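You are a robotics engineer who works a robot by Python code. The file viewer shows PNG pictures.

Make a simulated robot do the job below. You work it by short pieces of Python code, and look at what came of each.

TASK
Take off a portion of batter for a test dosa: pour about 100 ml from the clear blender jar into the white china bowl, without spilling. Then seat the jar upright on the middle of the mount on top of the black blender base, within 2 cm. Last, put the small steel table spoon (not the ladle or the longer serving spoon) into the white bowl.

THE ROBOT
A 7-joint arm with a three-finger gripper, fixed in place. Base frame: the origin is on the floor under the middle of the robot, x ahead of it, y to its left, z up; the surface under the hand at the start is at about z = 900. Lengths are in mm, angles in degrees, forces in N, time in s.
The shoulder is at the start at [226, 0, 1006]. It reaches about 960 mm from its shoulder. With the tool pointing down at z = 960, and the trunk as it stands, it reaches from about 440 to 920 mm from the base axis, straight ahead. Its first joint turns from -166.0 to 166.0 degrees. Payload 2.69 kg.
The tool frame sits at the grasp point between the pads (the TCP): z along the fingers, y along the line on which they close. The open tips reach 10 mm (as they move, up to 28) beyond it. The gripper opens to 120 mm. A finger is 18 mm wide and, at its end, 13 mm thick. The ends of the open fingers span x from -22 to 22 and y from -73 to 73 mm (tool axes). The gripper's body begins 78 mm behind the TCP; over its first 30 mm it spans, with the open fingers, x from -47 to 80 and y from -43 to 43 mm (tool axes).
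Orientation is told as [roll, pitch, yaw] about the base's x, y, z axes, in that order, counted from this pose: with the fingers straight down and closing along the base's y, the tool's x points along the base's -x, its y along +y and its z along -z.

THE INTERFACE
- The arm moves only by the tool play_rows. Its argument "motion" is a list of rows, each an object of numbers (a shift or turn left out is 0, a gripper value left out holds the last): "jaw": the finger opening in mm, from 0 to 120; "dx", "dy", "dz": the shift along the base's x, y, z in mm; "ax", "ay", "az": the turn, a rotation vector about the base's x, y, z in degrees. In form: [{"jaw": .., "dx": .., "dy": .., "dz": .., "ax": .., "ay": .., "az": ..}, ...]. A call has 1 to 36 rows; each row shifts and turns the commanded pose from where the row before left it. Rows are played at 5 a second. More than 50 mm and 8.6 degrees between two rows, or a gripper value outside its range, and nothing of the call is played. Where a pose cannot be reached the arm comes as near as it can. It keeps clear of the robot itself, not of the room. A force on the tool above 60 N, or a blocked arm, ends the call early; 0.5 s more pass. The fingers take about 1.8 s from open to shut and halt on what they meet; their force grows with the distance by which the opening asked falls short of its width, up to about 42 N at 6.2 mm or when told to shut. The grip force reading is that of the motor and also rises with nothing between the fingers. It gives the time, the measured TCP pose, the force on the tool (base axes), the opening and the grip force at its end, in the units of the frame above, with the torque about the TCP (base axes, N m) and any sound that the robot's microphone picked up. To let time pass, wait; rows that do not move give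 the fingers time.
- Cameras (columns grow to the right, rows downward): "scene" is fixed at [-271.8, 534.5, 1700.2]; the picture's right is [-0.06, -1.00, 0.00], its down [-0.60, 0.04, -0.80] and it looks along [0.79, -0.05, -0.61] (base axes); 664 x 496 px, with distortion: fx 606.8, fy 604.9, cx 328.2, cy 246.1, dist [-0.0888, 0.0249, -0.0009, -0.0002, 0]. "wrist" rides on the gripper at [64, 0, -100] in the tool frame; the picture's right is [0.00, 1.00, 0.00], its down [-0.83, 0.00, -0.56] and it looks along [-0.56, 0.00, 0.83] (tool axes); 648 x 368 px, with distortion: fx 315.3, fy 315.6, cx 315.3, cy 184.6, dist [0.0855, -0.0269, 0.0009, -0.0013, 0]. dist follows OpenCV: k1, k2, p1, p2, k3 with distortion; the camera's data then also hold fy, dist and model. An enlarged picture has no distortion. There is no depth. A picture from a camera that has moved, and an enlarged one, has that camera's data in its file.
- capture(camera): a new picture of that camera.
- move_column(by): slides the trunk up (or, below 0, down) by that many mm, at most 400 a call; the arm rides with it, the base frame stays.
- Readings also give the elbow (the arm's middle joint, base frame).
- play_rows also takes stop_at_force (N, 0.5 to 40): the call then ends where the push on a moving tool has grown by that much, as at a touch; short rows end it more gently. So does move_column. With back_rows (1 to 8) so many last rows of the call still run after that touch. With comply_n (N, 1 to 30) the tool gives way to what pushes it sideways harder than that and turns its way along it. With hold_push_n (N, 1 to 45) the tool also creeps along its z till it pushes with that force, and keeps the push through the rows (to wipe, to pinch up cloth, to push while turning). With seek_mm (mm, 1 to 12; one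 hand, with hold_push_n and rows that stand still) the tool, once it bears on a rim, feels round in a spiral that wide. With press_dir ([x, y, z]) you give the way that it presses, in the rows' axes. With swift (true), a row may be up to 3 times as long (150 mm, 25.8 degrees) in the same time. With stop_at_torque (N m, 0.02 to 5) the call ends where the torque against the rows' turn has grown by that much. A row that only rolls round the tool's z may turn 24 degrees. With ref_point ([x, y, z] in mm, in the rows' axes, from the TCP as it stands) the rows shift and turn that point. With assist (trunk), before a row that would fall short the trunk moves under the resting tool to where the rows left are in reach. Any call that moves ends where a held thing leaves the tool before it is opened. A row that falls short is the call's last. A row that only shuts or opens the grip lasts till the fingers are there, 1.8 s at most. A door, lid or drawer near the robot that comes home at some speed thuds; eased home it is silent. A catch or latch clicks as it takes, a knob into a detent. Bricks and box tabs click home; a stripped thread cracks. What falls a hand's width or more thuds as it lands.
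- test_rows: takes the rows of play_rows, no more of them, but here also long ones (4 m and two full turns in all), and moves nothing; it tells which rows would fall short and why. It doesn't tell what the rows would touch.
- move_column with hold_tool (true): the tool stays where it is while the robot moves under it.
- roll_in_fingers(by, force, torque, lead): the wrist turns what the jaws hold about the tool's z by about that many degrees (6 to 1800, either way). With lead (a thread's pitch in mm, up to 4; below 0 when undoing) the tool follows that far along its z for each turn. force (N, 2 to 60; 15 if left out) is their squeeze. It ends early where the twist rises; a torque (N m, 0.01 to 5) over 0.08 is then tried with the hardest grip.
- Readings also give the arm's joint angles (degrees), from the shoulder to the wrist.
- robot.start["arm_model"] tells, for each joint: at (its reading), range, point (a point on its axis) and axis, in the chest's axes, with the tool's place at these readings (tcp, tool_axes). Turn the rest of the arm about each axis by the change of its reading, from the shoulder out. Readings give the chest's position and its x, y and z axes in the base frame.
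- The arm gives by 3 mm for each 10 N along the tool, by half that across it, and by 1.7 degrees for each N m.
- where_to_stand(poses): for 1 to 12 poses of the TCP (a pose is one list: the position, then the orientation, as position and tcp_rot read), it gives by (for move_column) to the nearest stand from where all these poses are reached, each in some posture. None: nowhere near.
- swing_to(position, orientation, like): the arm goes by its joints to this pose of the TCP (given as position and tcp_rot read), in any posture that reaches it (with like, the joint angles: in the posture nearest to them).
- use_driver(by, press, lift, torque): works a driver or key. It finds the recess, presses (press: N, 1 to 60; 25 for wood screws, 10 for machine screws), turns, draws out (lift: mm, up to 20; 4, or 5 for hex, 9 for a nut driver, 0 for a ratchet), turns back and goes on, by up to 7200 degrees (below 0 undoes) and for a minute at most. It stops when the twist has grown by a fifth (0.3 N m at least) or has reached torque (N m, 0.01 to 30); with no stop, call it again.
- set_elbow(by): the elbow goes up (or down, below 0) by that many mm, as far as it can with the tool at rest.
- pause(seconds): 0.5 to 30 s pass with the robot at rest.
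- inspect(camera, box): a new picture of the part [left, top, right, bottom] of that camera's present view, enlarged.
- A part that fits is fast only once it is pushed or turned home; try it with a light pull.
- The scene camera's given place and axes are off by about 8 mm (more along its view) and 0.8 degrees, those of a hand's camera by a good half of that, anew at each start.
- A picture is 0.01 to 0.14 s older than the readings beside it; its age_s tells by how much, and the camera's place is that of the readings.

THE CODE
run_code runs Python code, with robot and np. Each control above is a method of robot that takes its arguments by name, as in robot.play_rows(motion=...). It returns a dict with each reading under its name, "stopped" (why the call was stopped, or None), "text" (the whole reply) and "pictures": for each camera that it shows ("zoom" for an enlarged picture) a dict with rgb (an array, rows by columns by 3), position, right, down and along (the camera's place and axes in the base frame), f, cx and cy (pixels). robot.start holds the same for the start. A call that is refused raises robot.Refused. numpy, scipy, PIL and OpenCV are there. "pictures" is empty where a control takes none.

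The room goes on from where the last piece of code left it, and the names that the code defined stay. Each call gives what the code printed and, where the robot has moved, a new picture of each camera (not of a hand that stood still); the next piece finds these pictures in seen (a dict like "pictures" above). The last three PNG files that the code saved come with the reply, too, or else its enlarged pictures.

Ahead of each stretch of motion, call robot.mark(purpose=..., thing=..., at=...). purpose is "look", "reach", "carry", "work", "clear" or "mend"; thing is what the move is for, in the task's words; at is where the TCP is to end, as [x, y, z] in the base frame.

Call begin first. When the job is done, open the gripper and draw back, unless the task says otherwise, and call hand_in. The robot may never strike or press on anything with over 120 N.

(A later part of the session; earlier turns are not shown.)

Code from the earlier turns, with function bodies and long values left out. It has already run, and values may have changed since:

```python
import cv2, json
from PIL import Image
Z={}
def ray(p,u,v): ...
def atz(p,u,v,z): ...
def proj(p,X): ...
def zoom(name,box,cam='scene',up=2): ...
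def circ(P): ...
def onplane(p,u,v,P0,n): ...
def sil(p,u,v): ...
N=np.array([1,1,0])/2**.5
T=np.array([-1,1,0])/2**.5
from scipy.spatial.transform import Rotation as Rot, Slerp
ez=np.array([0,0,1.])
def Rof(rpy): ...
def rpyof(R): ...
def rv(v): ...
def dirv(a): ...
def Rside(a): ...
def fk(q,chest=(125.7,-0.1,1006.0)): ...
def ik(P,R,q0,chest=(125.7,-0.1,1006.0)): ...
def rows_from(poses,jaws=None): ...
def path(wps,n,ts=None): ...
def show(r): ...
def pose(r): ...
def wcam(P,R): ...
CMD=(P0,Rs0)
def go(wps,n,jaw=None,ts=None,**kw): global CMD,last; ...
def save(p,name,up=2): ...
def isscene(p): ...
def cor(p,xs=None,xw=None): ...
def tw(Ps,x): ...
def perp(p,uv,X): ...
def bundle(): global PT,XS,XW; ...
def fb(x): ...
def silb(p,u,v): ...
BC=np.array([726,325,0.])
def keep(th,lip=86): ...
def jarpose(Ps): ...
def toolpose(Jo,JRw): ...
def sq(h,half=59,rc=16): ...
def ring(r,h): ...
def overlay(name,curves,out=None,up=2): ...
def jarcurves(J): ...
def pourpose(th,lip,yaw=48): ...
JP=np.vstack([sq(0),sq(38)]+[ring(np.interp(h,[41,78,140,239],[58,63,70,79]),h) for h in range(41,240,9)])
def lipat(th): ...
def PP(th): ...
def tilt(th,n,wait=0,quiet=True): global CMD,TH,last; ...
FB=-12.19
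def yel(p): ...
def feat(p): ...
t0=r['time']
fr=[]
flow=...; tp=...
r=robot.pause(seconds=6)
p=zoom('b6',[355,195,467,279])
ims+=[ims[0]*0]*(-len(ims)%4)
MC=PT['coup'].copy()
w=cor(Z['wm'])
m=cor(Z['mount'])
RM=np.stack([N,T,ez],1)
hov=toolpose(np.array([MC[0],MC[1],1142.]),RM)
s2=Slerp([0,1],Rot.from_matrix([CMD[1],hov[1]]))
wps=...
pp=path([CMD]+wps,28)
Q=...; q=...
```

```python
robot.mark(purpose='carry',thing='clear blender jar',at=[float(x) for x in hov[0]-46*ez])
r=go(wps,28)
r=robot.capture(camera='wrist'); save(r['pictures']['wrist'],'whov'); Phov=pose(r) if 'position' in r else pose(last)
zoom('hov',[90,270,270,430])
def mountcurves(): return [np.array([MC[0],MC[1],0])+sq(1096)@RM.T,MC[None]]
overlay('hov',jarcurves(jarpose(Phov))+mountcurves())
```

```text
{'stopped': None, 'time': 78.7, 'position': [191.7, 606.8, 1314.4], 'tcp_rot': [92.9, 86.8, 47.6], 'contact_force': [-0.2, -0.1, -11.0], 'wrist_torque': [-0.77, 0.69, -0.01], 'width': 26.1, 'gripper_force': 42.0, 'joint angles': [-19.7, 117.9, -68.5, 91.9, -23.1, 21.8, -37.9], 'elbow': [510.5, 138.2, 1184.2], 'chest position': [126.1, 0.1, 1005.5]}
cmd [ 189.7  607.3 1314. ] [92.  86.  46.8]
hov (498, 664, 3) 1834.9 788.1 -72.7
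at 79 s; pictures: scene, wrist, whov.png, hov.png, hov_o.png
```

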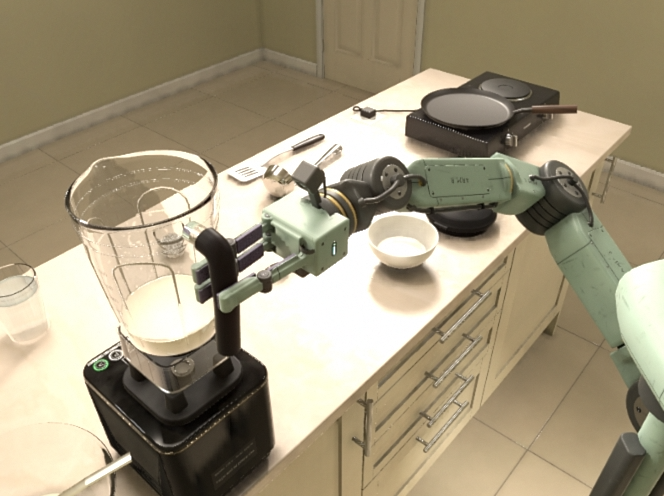

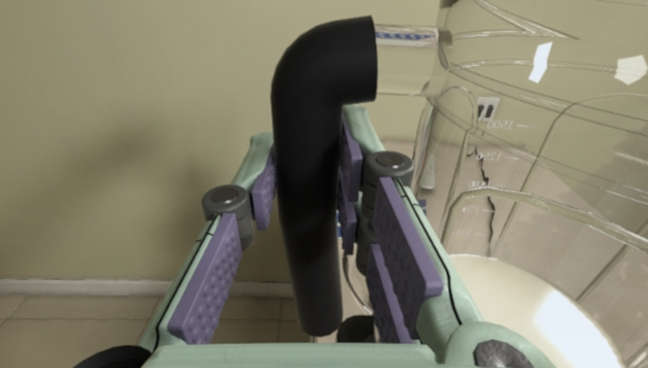

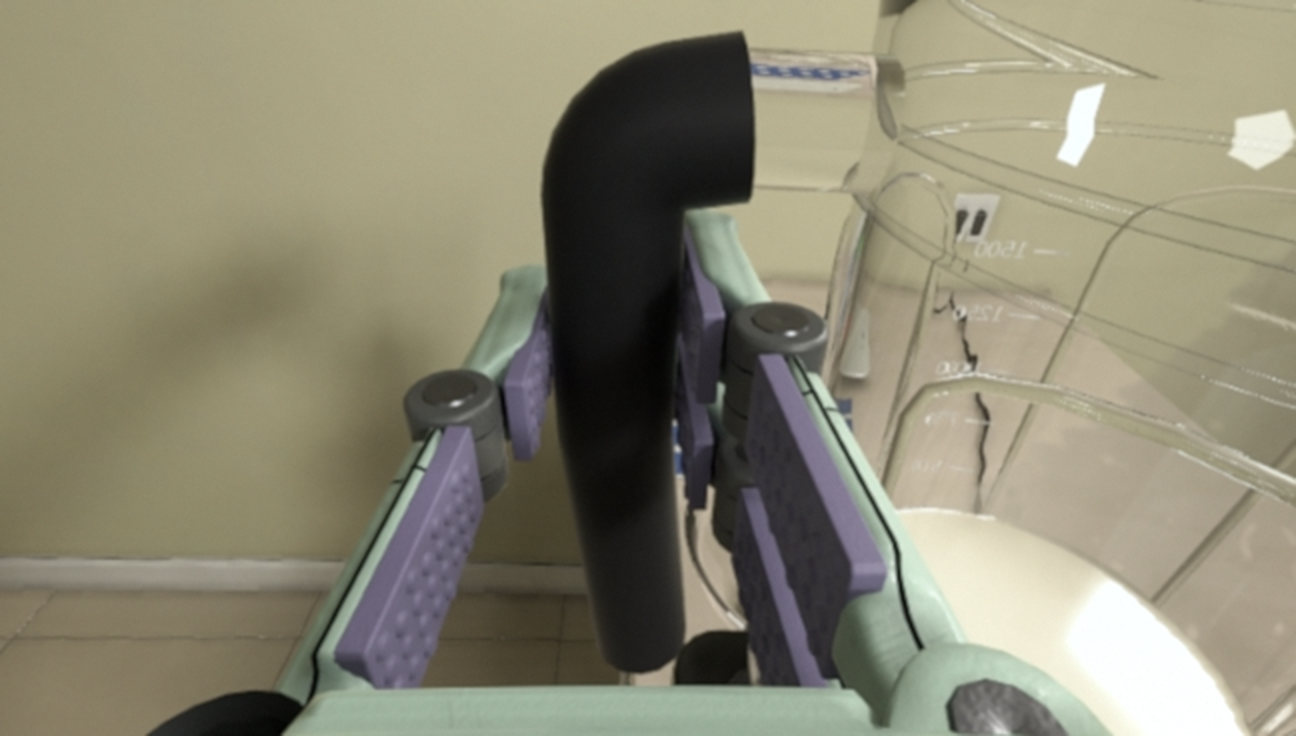

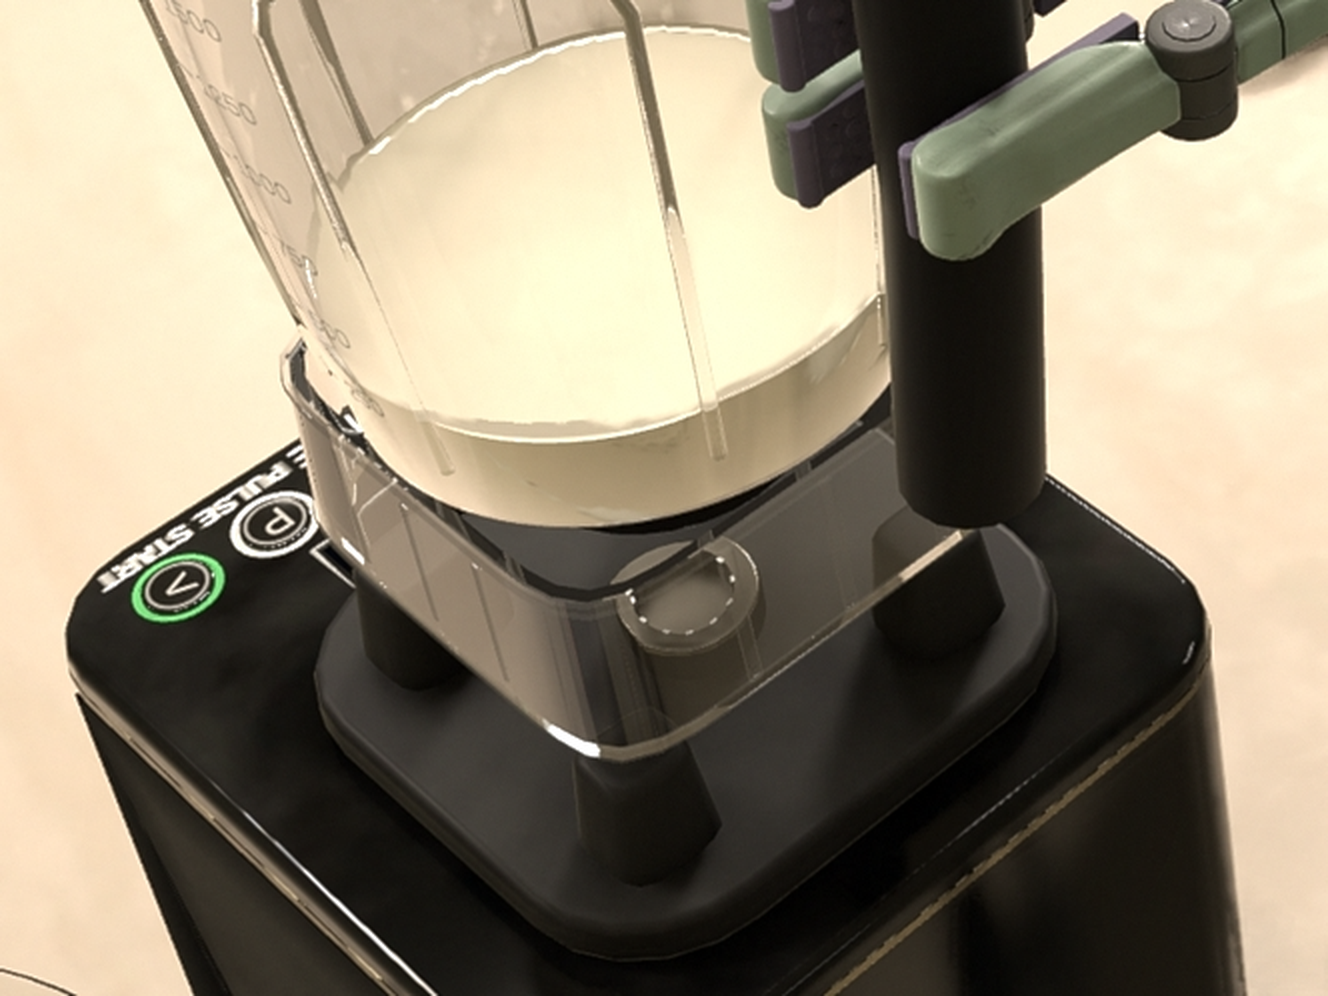

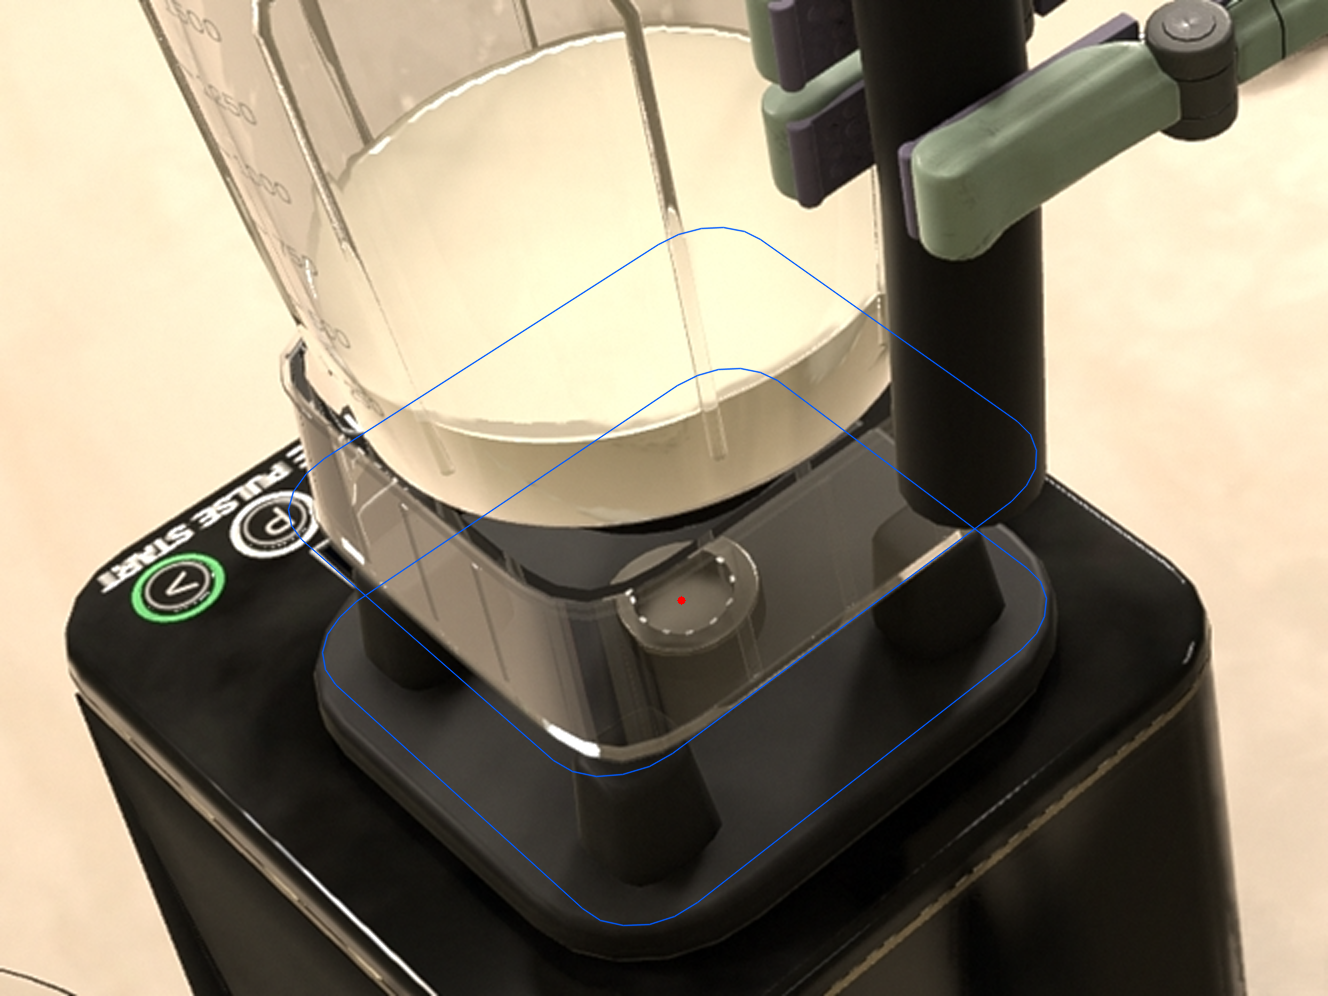

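```python
print(Phov[0],rpyof(Phov[1]))
h=cor(Z['hov'])
print(2*proj(h,[tw(Phov,x) for x in [(-22,13,27),(9,-13,27),(-9,-13,27)]]),'seen (817,206),(900,150),(908,234)')
for z in (1138,1141,1144):
    print(z,[(((atz(h,u/2,v/2,z)-MC)@N).round(1).item(),((atz(h,u/2,v/2,z)-MC)@T).round(1).item()) for u,v in [(316,510),(345,562),(450,650),(555,741),(670,746),(820,642),(968,536)]])
lbot=[(375,455),(420,492),(480,515),(560,527),(650,521),(740,496),(820,452),(885,395)]
ltop=[(345,375),(400,417),(480,439),(560,443),(650,428),(740,397),(820,352),(878,298),(740,33),(650,30),(550,52),(450,98),(370,155)]
for z in (1178,1182,1186): c=circ([atz(h,u/2,v/2,z) for u,v in lbot]); print(z,c,(c[0]-MC[:2])@N[:2],(c[0]-MC[:2])@T[:2])
for z in (1206,1210,1214): c=circ([atz(h,u/2,v/2,z) for u,v in ltop]); print(z,c,(c[0]-MC[:2])@N[:2],(c[0]-MC[:2])@T[:2])
J=jarpose(Phov); print((J[0]-MC)@N,(J[0]-MC)@T,J[0][2],np.degrees(J[1][:,2]@N),np.degrees(J[1][:,2]@T))
zoom('hov2',[50,135,250,285]); overlay('hov2',jarcurves(J))
```

```text
[ 191.7  606.8 1314.4] [92.9 86.8 47.6]
[[808.4 211.8]
 [897.1 153.1]
 [906.1 234.8]] seen (817,206),(900,150),(908,234)
1138 [(48.5, 49.6), (31.8, 53.7), (-3.7, 53.1), (-38.0, 53.0), (-55.8, 39.0), (-57.4, 3.4), (-58.4, -34.5)]
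1141 [(45.6, 50.7), (29.0, 54.8), (-6.2, 54.2), (-40.4, 54.1), (-58.1, 40.2), (-59.7, 4.7), (-60.6, -32.9)]
1144 [(42.8, 51.9), (26.3, 55.9), (-8.8, 55.3), (-42.8, 55.2), (-60.4, 41.4), (-62.0, 6.1), (-62.9, -31.4)]
1178 (array([281.5, 695.6]), np.float64(59.159571719980875), np.float64(0.12894320584383562)) 8.304345379020146 -9.83651537523224
1182 (array([277.3, 694.4]), np.float64(58.71144481570849), np.float64(0.1279664759930652)) 4.515639169519969 -7.759219573045395
1186 (array([273.2, 693.2]), np.float64(58.26331791143859), np.float64(0.1269897461422879)) 0.7269329600188262 -5.681923770857585
1206 (array([276.6, 694.8]), np.float64(58.67961531596471), np.float64(0.9484924376267456)) 4.2640522267671965 -6.924501440977082
1210 (array([272.2, 693.5]), np.float64(58.21023554399891), np.float64(0.9409054219027172)) 0.29552270962157495 -4.754184511393538
1214 (array([267.9, 692.3]), np.float64(57.74085577204648), np.float64(0.9333184061786957)) -3.6730068075228015 -2.5838675818096317
-1.3592825853376078 -1.8543335154097085 1140.756668529851 0.800601254415103 -0.025113200870869403
hov2 (498, 664, 3) 1959.1 916.7 367.9
at 79 s; pictures: hov2.png, hov2_o.png
```

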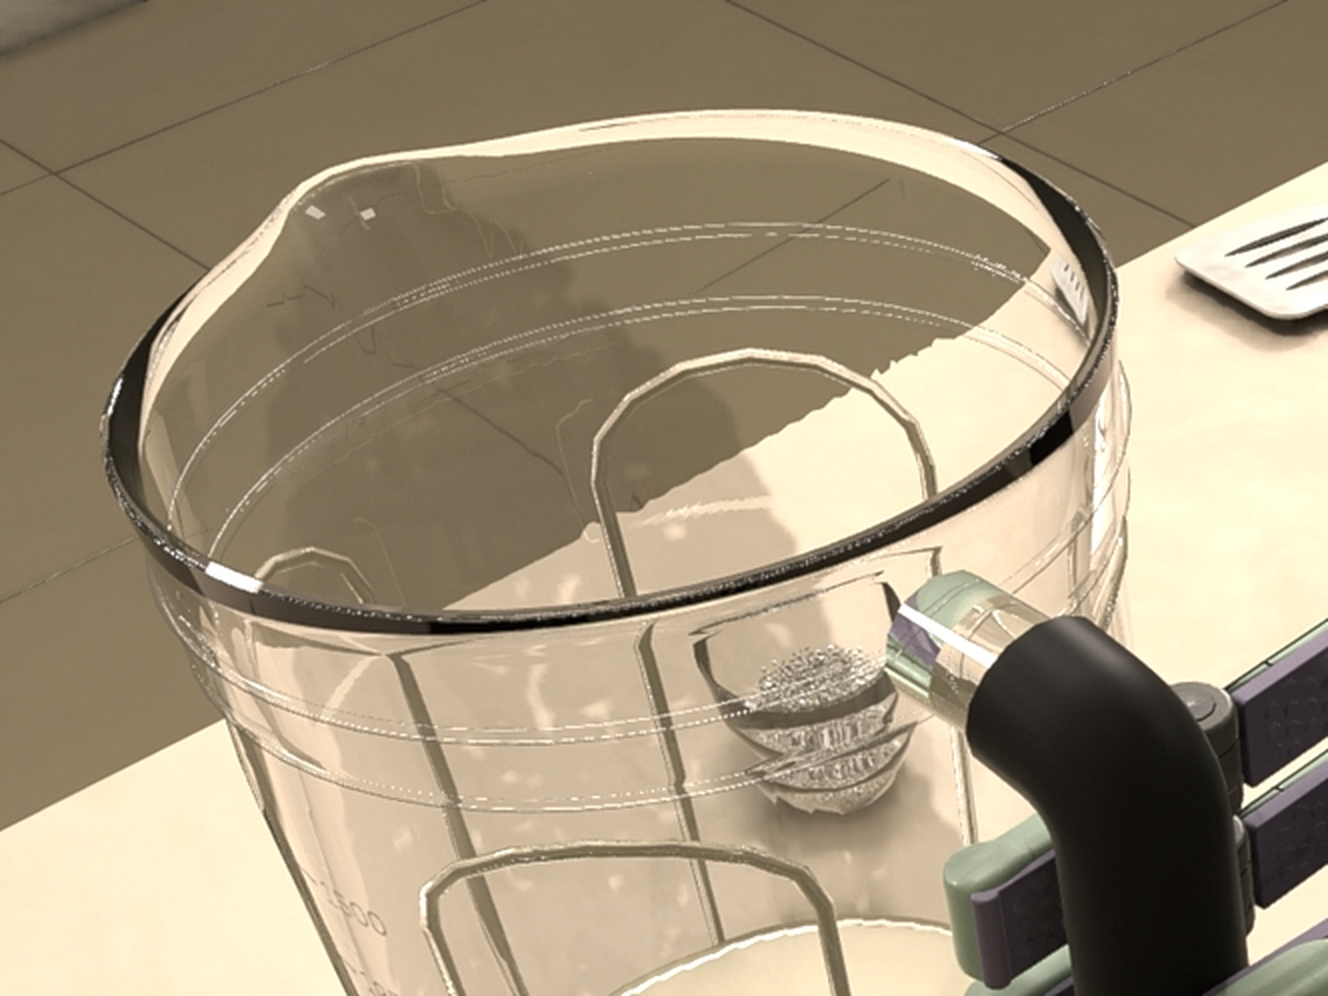

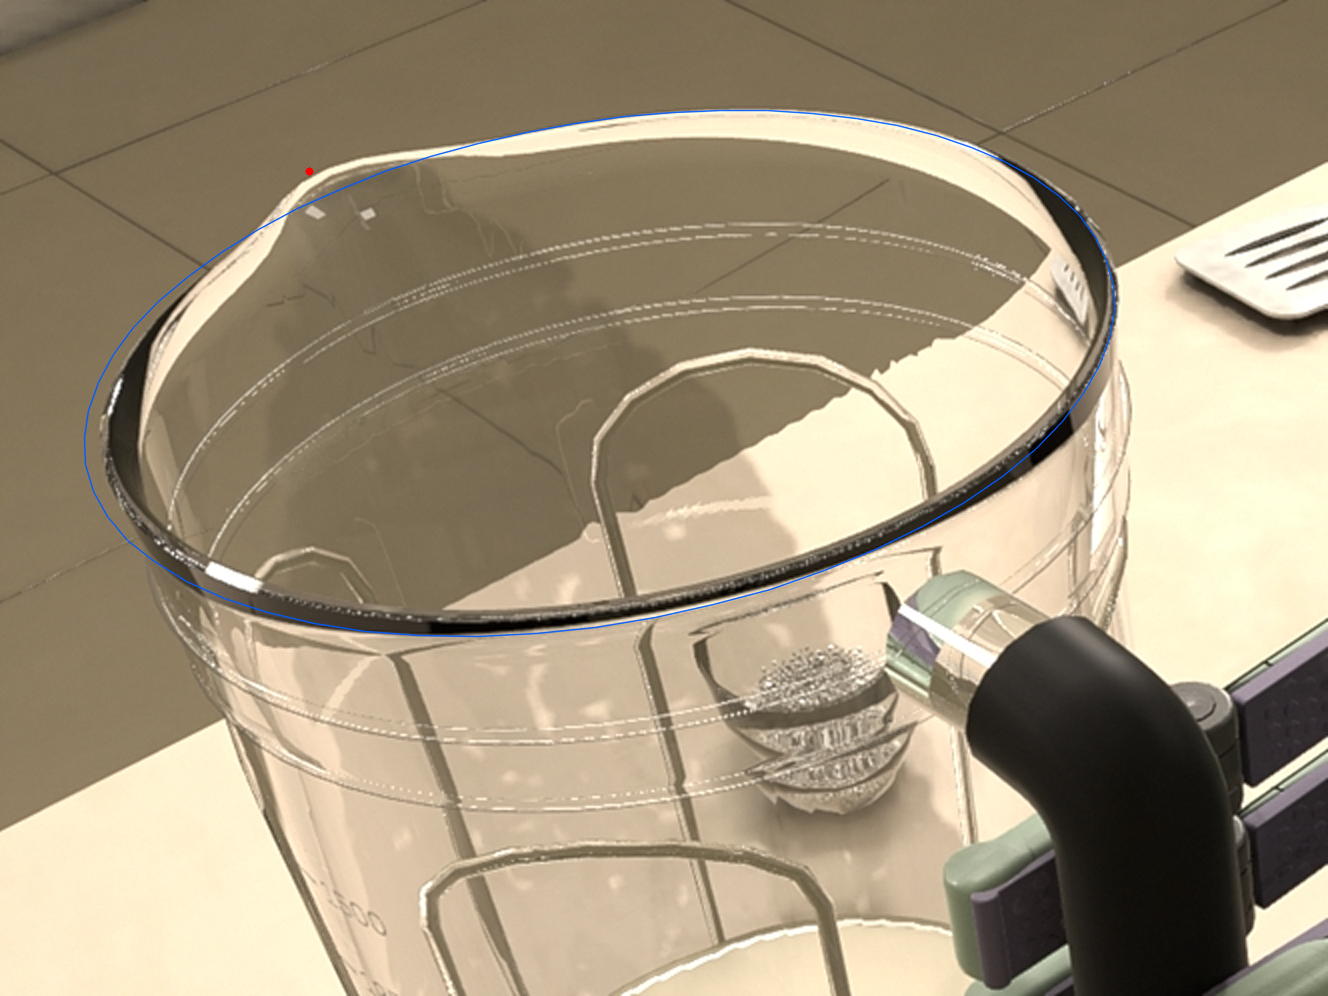

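```python
Jc=jarpose(CMD)
Rn=rv(0.5*ez)@rv(-0.5*T)@Jc[1]
a1=toolpose(Jc[0]+2.0*N+3.2*T-14*ez,Rn); a2=(a1[0]-38*ez,a1[1])
r=go([a1,a2],12,stop_at_force=8); print(r['text'])
r=robot.pause(seconds=1); print(r['mean force'],r['wrist_torque'])
J=jarpose(pose(r)); print((J[0]-MC)@N,(J[0]-MC)@T,J[0][2],np.degrees(J[1][:,2]@N),np.degrees(J[1][:,2]@T))
zoom('seat',[90,270,270,430]); overlay('seat',mountcurves())
```

```text
{'stopped': "stopped in row 12: the force on the tool changed by as much as was asked; the commanded pose now lies on the row's line, as far along as the tool got", 'time': 81.9, 'position': [189.6, 606.3, 1269.7], 'tcp_rot': [91.4, 85.4, 46.6], 'contact_force': [-0.2, -1.3, -7.8], 'wrist_torque': [-0.83, 0.72, 0.11], 'width': 26.1, 'gripper_force': 42.0, 'joint angles': [-19.3, 113.4, -70.3, 97.2, -25.6, 18.5, -40.9], 'elbow': [518.9, 136.9, 1158.9], 'chest position': [125.9, -0.1, 1005.4]}
cmd [ 189.6  606.3 1269.7] [91.4 85.4 46.6]
time: 81.9
position: [189.6, 606.3, 1269.7]
tcp_rot: [91.4, 85.4, 46.6]
contact_force: [-0.2, -1.3, -7.8]
wrist_torque: [-0.83, 0.72, 0.11]
width: 26.1
gripper_force: 42.0
joint angles: [-19.3, 113.4, -70.3, 97.2, -25.6, 18.5, -40.9]
elbow: [518.9, 136.9, 1158.9]
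joints allow a turn about the tool's z of: [250.0, -160.0]
trunk travel left (down, up): [-584.0, 30.0]
chest position: [125.9, -0.1, 1005.4]
chest axes: [[1.0, 0.0, -0.0002], [0.0, 1.0, -0.0005], [0.0002, 0.0005, 1.0]]
stopped in row 12: the force on the tool changed by as much as was asked; the commanded pose now lies on the row's line, as far along as the tool got
[-0.57, -1.45, -7.82] [-0.98, 0.73, 0.06]
1.275995700145068 0.6213008565139481 1099.0551402057083 -0.6023921206115649 0.03232102288208616
seat (498, 664, 3) 1834.9 788.1 -72.7
at 83 s; pictures: scene, wrist, seat.png, seat_o.png
```

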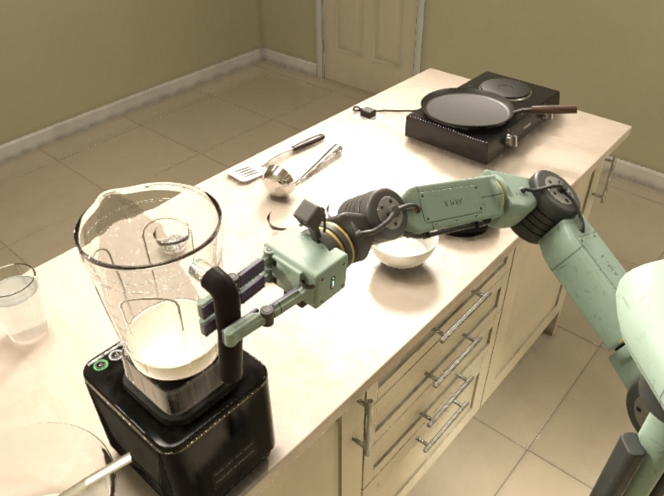

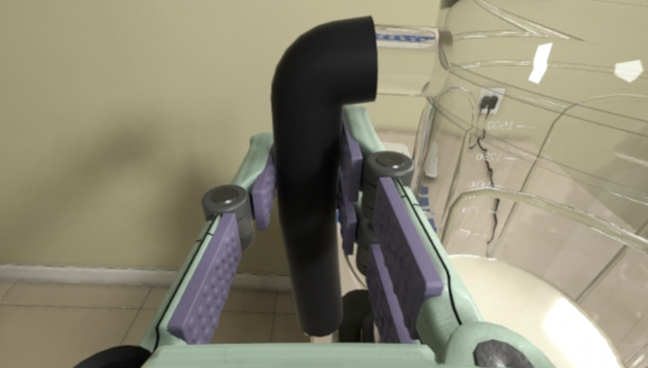

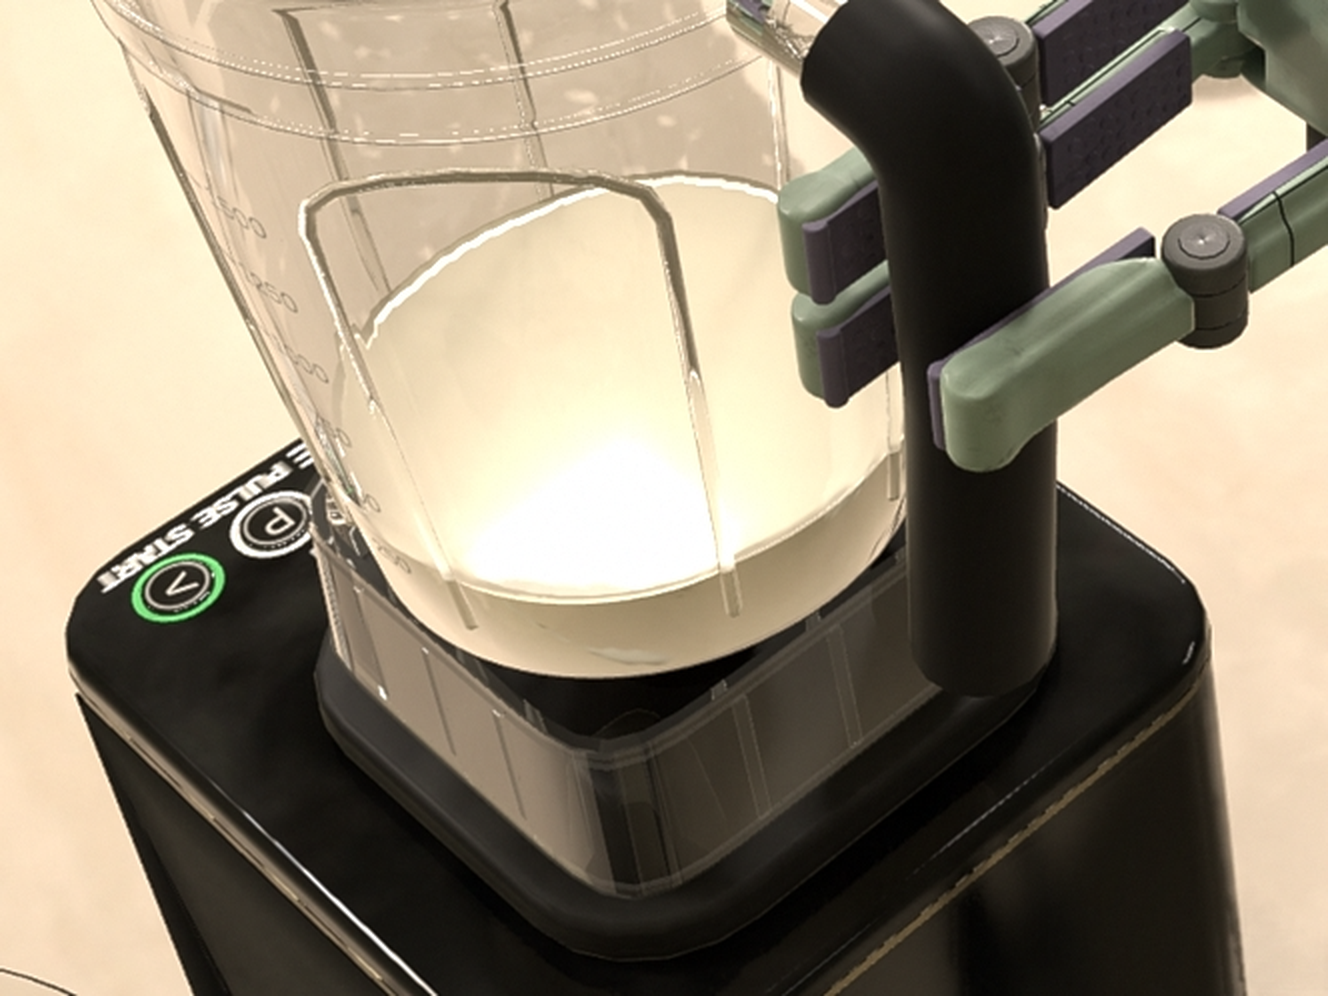

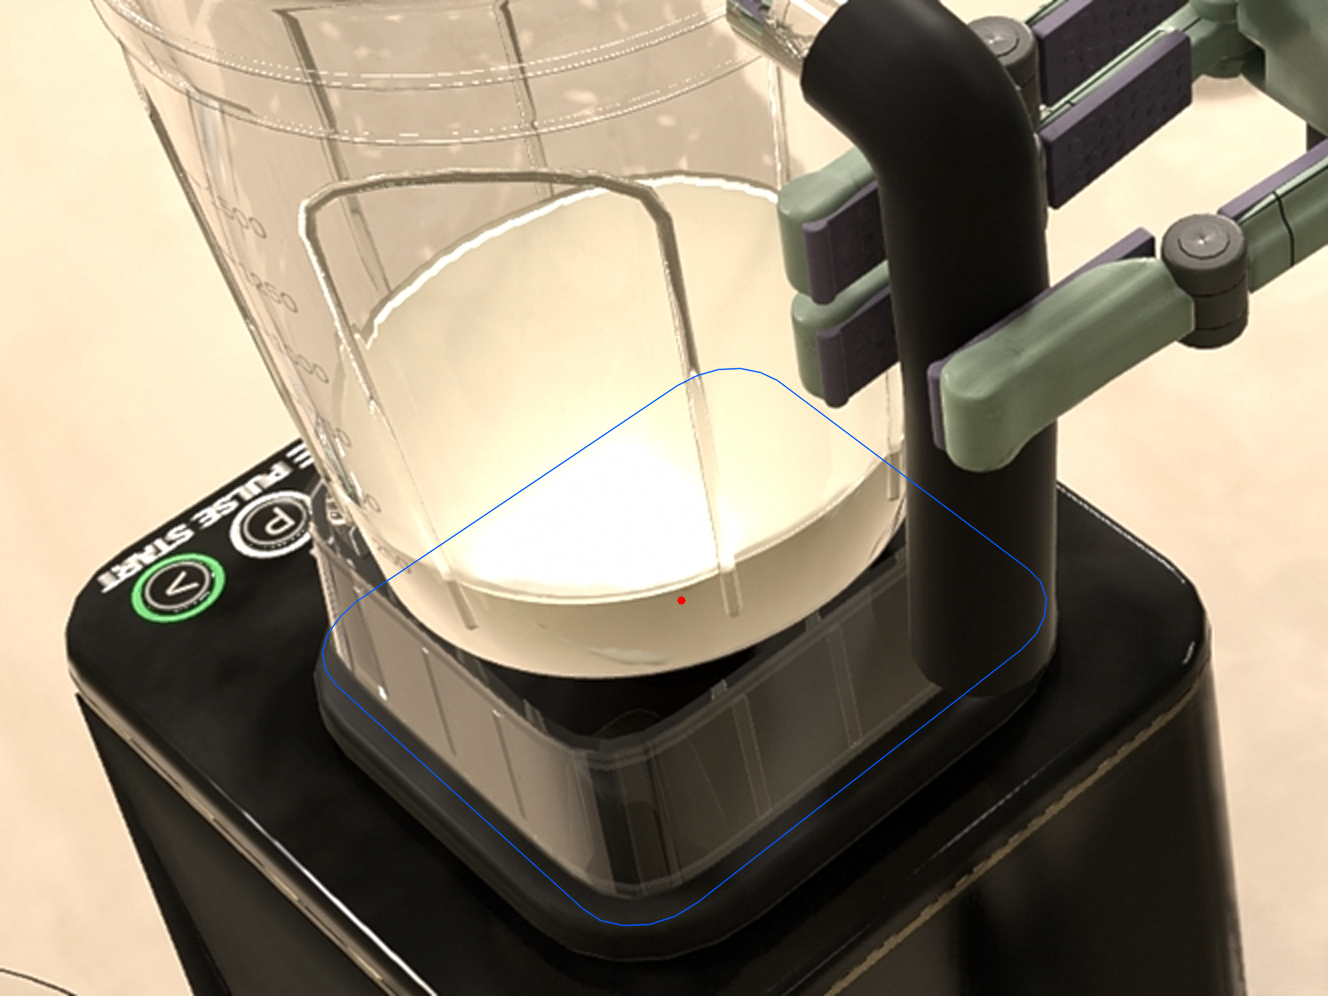

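```python
r=go([(CMD[0]+1.0*N-2.0*ez,rv(1.4*T)@CMD[1])],3)
r=robot.pause(seconds=1); print(r['mean force'],r['wrist_torque'])
zoom('seat2',[90,270,270,430])
sp=cor(Z['spoons'])
for uv in [(162,455),(230,415),(290,381),(327,371),(358,358)]:
    print(uv,[atz(sp,*uv,z)[:2] for z in (902,908,914)])
p=Z['spoons']['rgb'][335:475,145:375]; Image.fromarray(p).resize((1380,840),Image.LANCZOS).save('sp.png')
```

```text
{'stopped': None, 'time': 83.7, 'position': [188.8, 608.1, 1269.3], 'tcp_rot': [91.9, 85.5, 47.1], 'contact_force': [-0.4, -1.1, 0.7], 'wrist_torque': [-0.67, 0.18, 0.01], 'width': 26.1, 'gripper_force': 42.2, 'joint angles': [-19.4, 113.3, -70.3, 97.0, -25.6, 18.6, -40.9], 'elbow': [520.8, 139.2, 1161.3], 'chest position': [125.4, -1.3, 1006.1]}
cmd [ 190.3  607.  1267.7] [92.1 86.8 47.3]
[-0.98, -1.09, 2.3] [-0.53, 0.12, 0.26]
seat2 (498, 664, 3) 1834.9 788.1 -72.7
(162, 455) [array([612.3, 713.3]), array([605.8, 712. ]), array([599.2, 710.7])]
(230, 415) [array([656.5, 662.5]), array([649.6, 661.6]), array([642.7, 660.6])]
(290, 381) [array([696.2, 614.9]), array([689. , 614.3]), array([681.8, 613.7])]
(327, 371) [array([707.2, 584.1]), array([699.9, 583.8]), array([692.6, 583.4])]
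(358, 358) [array([722.7, 557.9]), array([715.3, 557.7]), array([708. , 557.5])]
at 85 s; pictures: scene, wrist, seat2.png, sp.png
```

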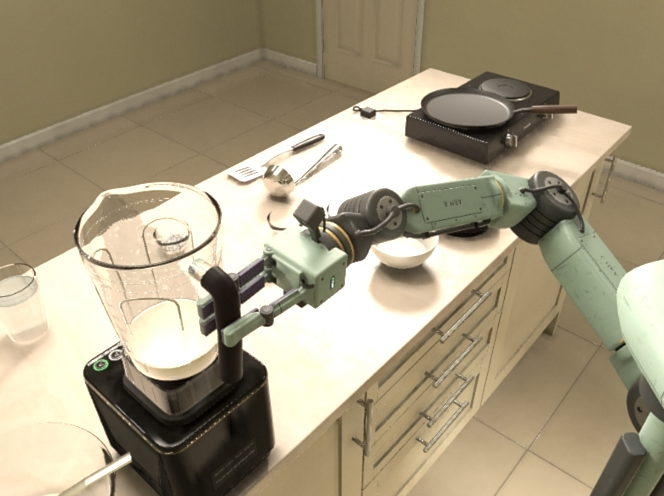

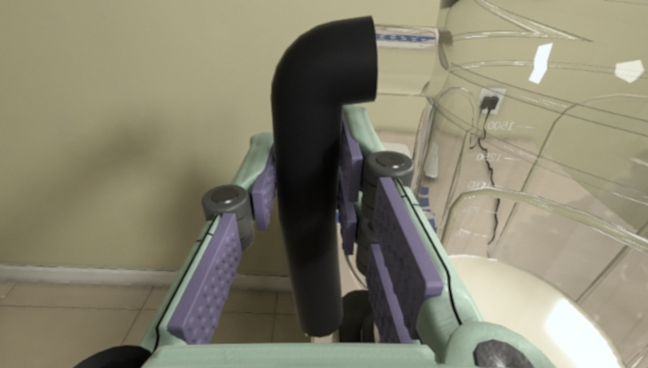

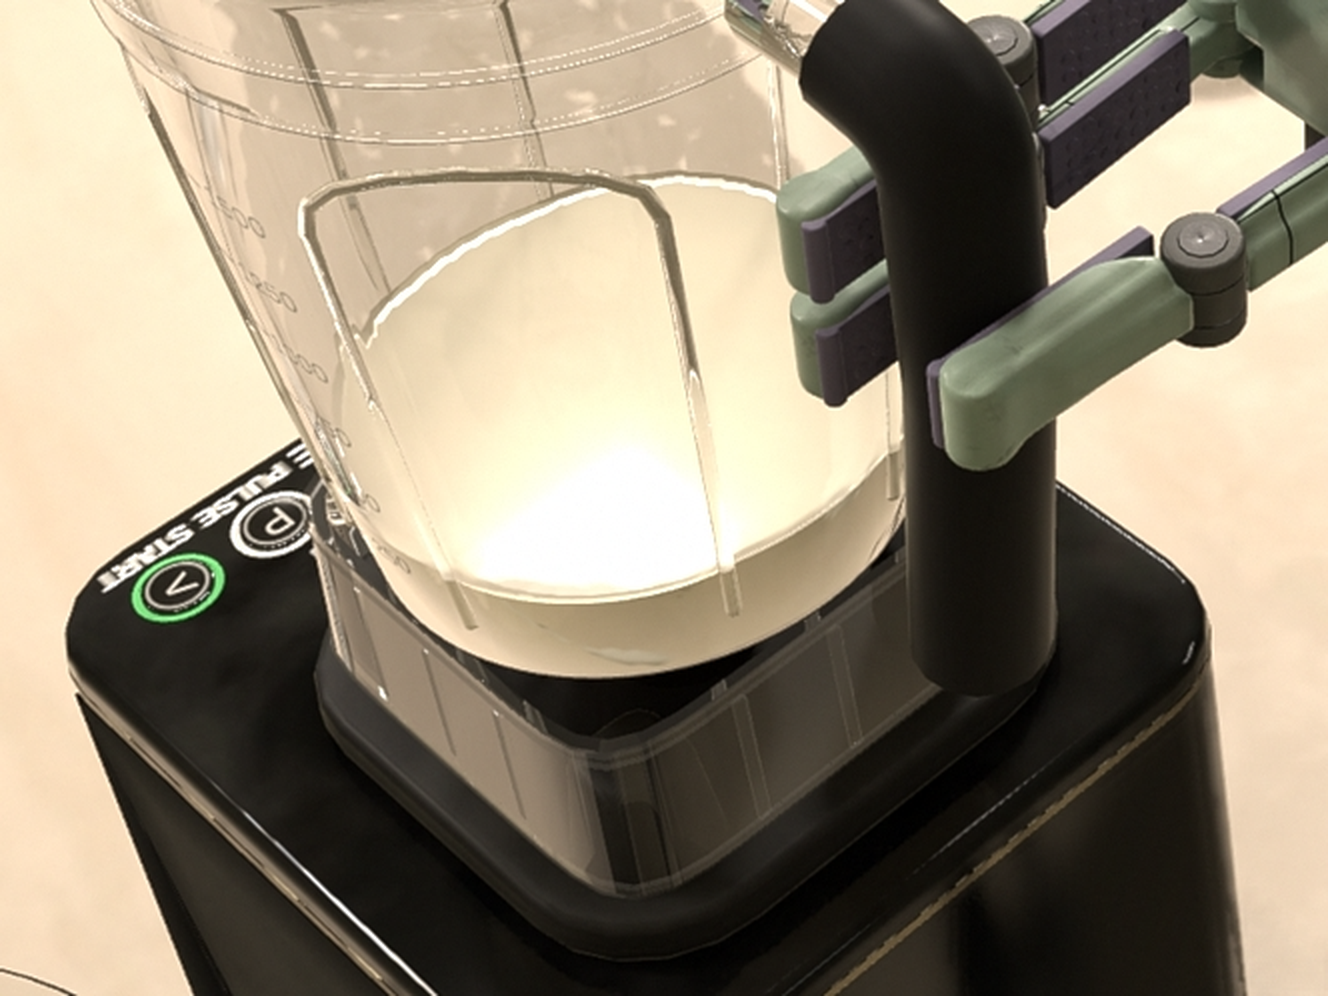

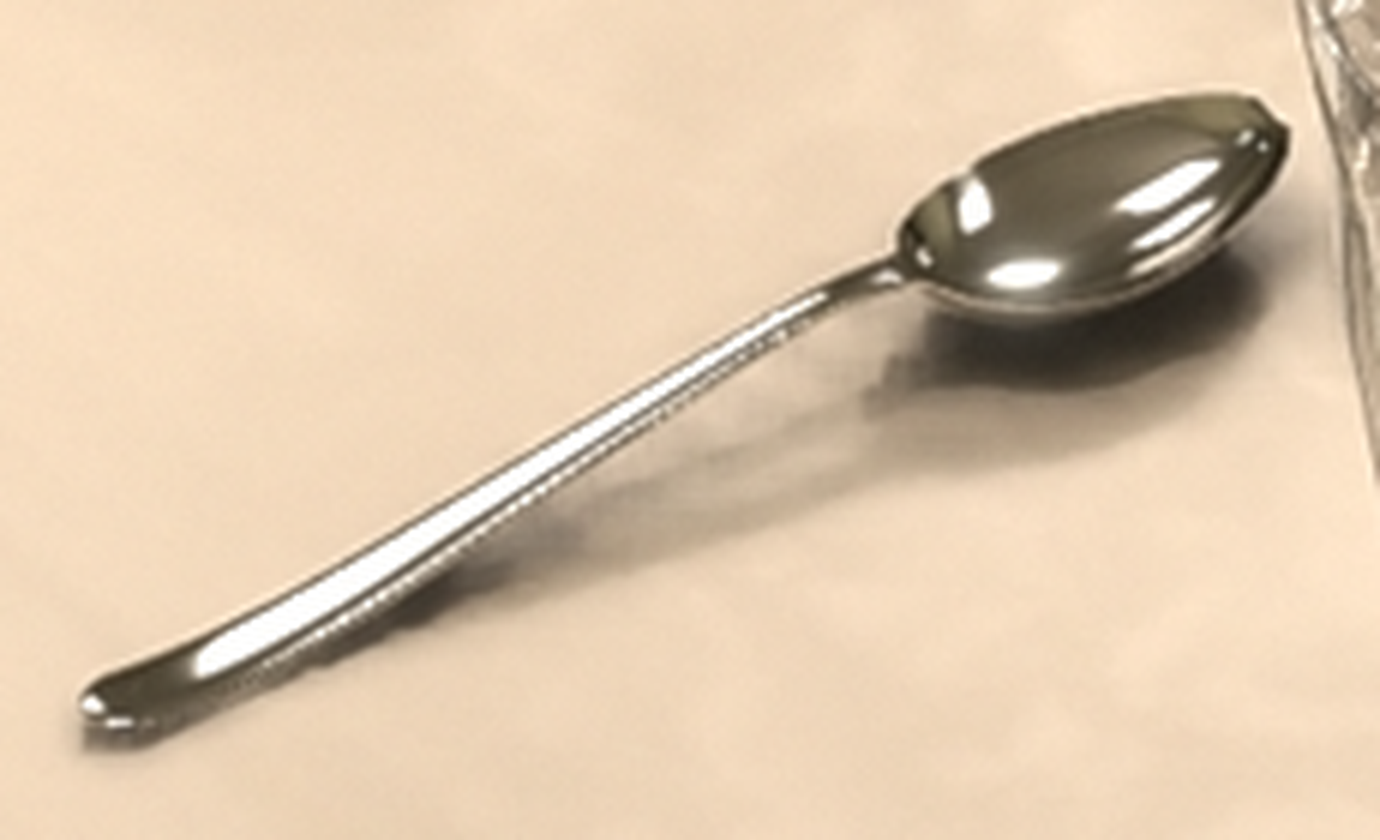

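```python
SA=124.0
def Rsp(phi,a=None,pitch=0):
    a=SA if a is None else a
    x=dirv(a); y=dirv(a-90); R=np.stack([x,y,-ez],1)
    return rv(pitch*y)@rv(-phi*x)@R
print(Rsp(15)[:,2]*100,Rsp(0,pitch=30)[:,2]*100,np.linalg.det(Rsp(15)))
for SG in ([656,646,906.],[664,634,906.]):
  for phi in (10,13,16,19,22):
    R=Rsp(phi); P=np.array(SG)-27*R[:,2]
    out=[]
    for dz in (0,50):
        PQ=P-dz*R[:,2]
        q,e=ik(PQ,R,np.array([-35,105,-70,40,-60,70,-40.]))
        t=robot.test_rows(motion=rows_from(path([CMD,(CMD[0]-90*T,CMD[1]),(PQ,R)],20)))['text']
        out.append((dz,q,round(e,1),t[:110]))
    print(SG,phi,*out,sep='\n   ')
```

```text
[ 21.5  14.5 -96.6] [-28.   41.5 -86.6] 0.9999999999999997
[656, 646, 906.0]
   10
   (0, array([-52. , 102.8, -95.4,  11.3, -87.4,  89.3, -61.2]), np.float64(19.4), 'would fall short: row 18, 19, 20 (row 18: the arm is stretched; short by 21.0 mm and 2.0 degrees; no clear pos')
   (50, array([-52.1, 106.6, -94.7,  11.3, -87.4,  92.6, -61.2]), np.float64(22.4), 'would fall short: row 18, 19, 20 (row 18: the arm is stretched; short by 32.0 mm and 4.0 degrees; no clear pos')
[656, 646, 906.0]
   13
   (0, array([-52.4, 102.9, -96.9,  11.3, -87.3,  88.1, -60.8]), np.float64(10.6), 'would fall short: row 19, 20 (row 19: the arm is stretched; short by 20.0 mm and 2.0 degrees; no clear posture')
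   (50, array([-52.6, 106.8, -96.4,  11.3, -87.1,  91.8, -60.8]), np.float64(11.9), 'would fall short: row 18, 19, 20 (row 18: the arm is stretched; short by 3.0 mm and 0.0 degrees; no clear post')
[656, 646, 906.0]
   16
   (0, array([-52.6, 103. , -98.4,  11.9, -87.2,  86.9, -60.1]), np.float64(1.8), 'would fall short: row 20 (row 20: the arm is stretched; short by 4.0 mm and 0.0 degrees; no clear posture reac')
   (50, array([-52.8, 107. , -98. ,  12. , -86.8,  90.9, -60. ]), np.float64(1.5), 'every row is in reach')
[656, 646, 906.0]
   19
   (0, array([-43.8, 104.9, -99.4,  30.2, -86.6,  83.6, -50.3]), np.float64(0.0), 'every row is in reach')
   (50, array([-42.7, 109.1, -98.2,  32.8, -85.3,  87.3, -49.1]), np.float64(0.0), 'every row is in reach')
[656, 646, 906.0]
   22
   (0, array([ -39.5,  106.1, -100.1,   39.7,  -87.5,   80.5,  -44.8]), np.float64(0.0), 'every row is in reach')
   (50, array([-38. , 110.4, -98.5,  43. , -85.9,  84. , -43.4]), np.float64(0.0), 'every row is in reach')
[664, 634, 906.0]
   10
   (0, array([-50.9, 102.9, -95.8,  11.3, -86.8,  90. , -62.2]), np.float64(15.5), 'would fall short: row 18, 19, 20 (row 18: the arm is stretched; short by 12.0 mm and 1.0 degrees; no clear pos')
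   (50, array([-51.1, 106.8, -95.2,  11.3, -86.7,  93.3, -62.2]), np.float64(18.5), 'would fall short: row 18, 19, 20 (row 18: the arm is stretched; short by 23.0 mm and 3.0 degrees; no clear pos')
[664, 634, 906.0]
   13
   (0, array([-51.3, 103. , -97.2,  11.4, -86.7,  88.8, -61.8]), np.float64(6.6), 'would fall short: row 19, 20 (row 19: the arm is stretched; short by 9.0 mm and 1.0 degrees; no clear posture ')
   (50, array([-51.6, 106.9, -96.7,  11.4, -86.5,  92.4, -61.8]), np.float64(7.9), 'would fall short: row 19, 20 (row 19: the arm is stretched; short by 11.0 mm and 1.0 degrees; no clear posture')
[664, 634, 906.0]
   16
   (0, array([-46.2, 104.1, -98.5,  22.2, -85.8,  86.6, -56. ]), np.float64(0.1), 'every row is in reach')
   (50, array([-46.1, 108.1, -97.7,  22.9, -85. ,  90.5, -55.6]), np.float64(0.1), 'every row is in reach')
[664, 634, 906.0]
   19
   (0, array([-40.1, 105.6, -99.2,  35.2, -86. ,  83.1, -48.9]), np.float64(0.0), 'every row is in reach')
   (50, array([-39.2, 109.7, -97.9,  37.3, -84.6,  86.8, -47.9]), np.float64(0.0), 'every row is in reach')
[664, 634, 906.0]
   22
   (0, array([-36.5, 106.7, -99.8,  43.4, -87.2,  80. , -44. ]), np.float64(0.0), 'every row is in reach')
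   (50, array([-35.2, 110.8, -98.2,  46.3, -85.5,  83.6, -42.8]), np.float64(0.0), 'every row is in reach')
at 85 s; pictures: scene, wrist
```

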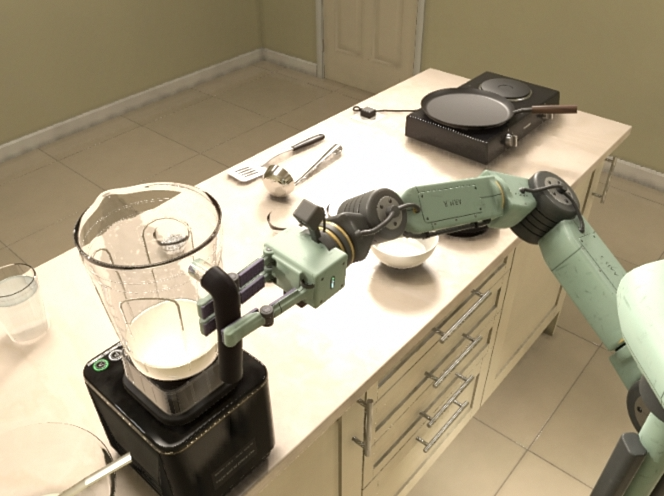

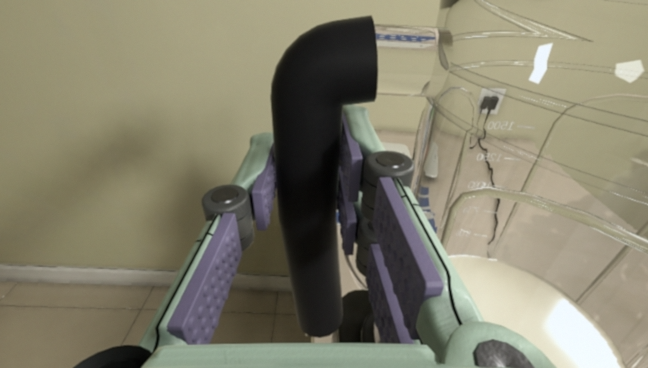

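```python
RS=Rsp(18.5); SG=np.array([659,640,906.]); PS=SG-27*RS[:,2]
hovs=(PS-50*RS[:,2],RS)
back=CMD[0]-90*T
robot.mark(purpose='clear',thing='clear blender jar',at=[float(x) for x in back])
r=robot.play_rows(motion=[{'jaw':44}]); show(r)
go([(back,CMD[1])],5,jaw=44)
s2=Slerp([0,1],Rot.from_matrix([CMD[1],RS]))
wps=[(np.array([350,505,1255.]),s2(.15).as_matrix()),(np.array([520,550,1130.]),s2(.65).as_matrix()),hovs]
pp=path([CMD]+wps,19); t=robot.test_rows(motion=rows_from(pp))['text']; print(t)
if 'every row' in t and last['stopped'] is None:
    robot.mark(purpose='reach',thing='small steel table spoon',at=[float(x) for x in PS])
    go(wps,19,jaw=np.linspace(44,30,19))
    r=robot.capture(camera='wrist'); save(r['pictures']['wrist'],'wsp'); Psp=pose(r); print(r['position'],r['tcp_rot'])
    zoom('ssp',[190,225,320,320])
    zoom('seat3',[60,170,300,440])
```

```text
{'stopped': None, 'time': 87.3, 'position': [188.5, 606.8, 1267.9], 'tcp_rot': [92.2, 86.7, 47.6], 'contact_force': [-0.1, 0.3, -0.3], 'wrist_torque': [-0.02, -0.01, -0.01], 'width': 43.7, 'gripper_force': 0.1, 'joint angles': [-19.3, 113.3, -70.5, 97.1, -25.2, 18.5, -40.1], 'elbow': [522.6, 138.4, 1157.3], 'chest position': [125.4, -1.3, 1006.0]}
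{'stopped': None, 'time': 88.8, 'position': [252.9, 543.4, 1265.3], 'tcp_rot': [95.3, 86.9, 50.6], 'contact_force': [-0.1, 0.2, 0.0], 'wrist_torque': [-0.02, 0.01, 0.0], 'width': 43.7, 'gripper_force': 0.0, 'joint angles': [-6.9, 107.7, -63.8, 104.2, -24.4, 24.6, -40.9], 'elbow': [558.2, 70.8, 1130.7], 'chest position': [125.5, -1.3, 1005.9]}
cmd [ 253.9  543.4 1267.7] [92.1 86.8 47.3]
every row is in reach
{'stopped': None, 'time': 93.1, 'position': [638.0, 627.1, 975.3], 'tcp_rot': [18.6, 0.1, -56.2], 'contact_force': [0.2, 0.4, -0.1], 'wrist_torque': [0.0, 0.03, 0.03], 'width': 31.5, 'gripper_force': 0.0, 'joint angles': [-40.7, 107.3, -92.4, 35.1, -90.5, 88.9, -48.2], 'elbow': [465.4, 247.8, 1111.6], 'chest position': [127.2, -0.2, 1005.3]}
cmd [638.7 626.3 979. ] [ 18.5  -0.  -56. ]
Traceback (most recent call last):
  File "code30", line 13, in <module>
    r=robot.capture(camera='wrist'); save(r['pictures']['wrist'],'wsp'); Psp=pose(r); print(r['position'],r['tcp_rot'])
                                                                             ~~~~^^^
  File "code6", line 42, in pose
    def pose(r): return np.array(r['position'],float),Rof(r['tcp_rot'])
                                 ~^^^^^^^^^^^^
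KeyError: 'position'
at 93 s; pictures: scene, wrist, wsp.png
```

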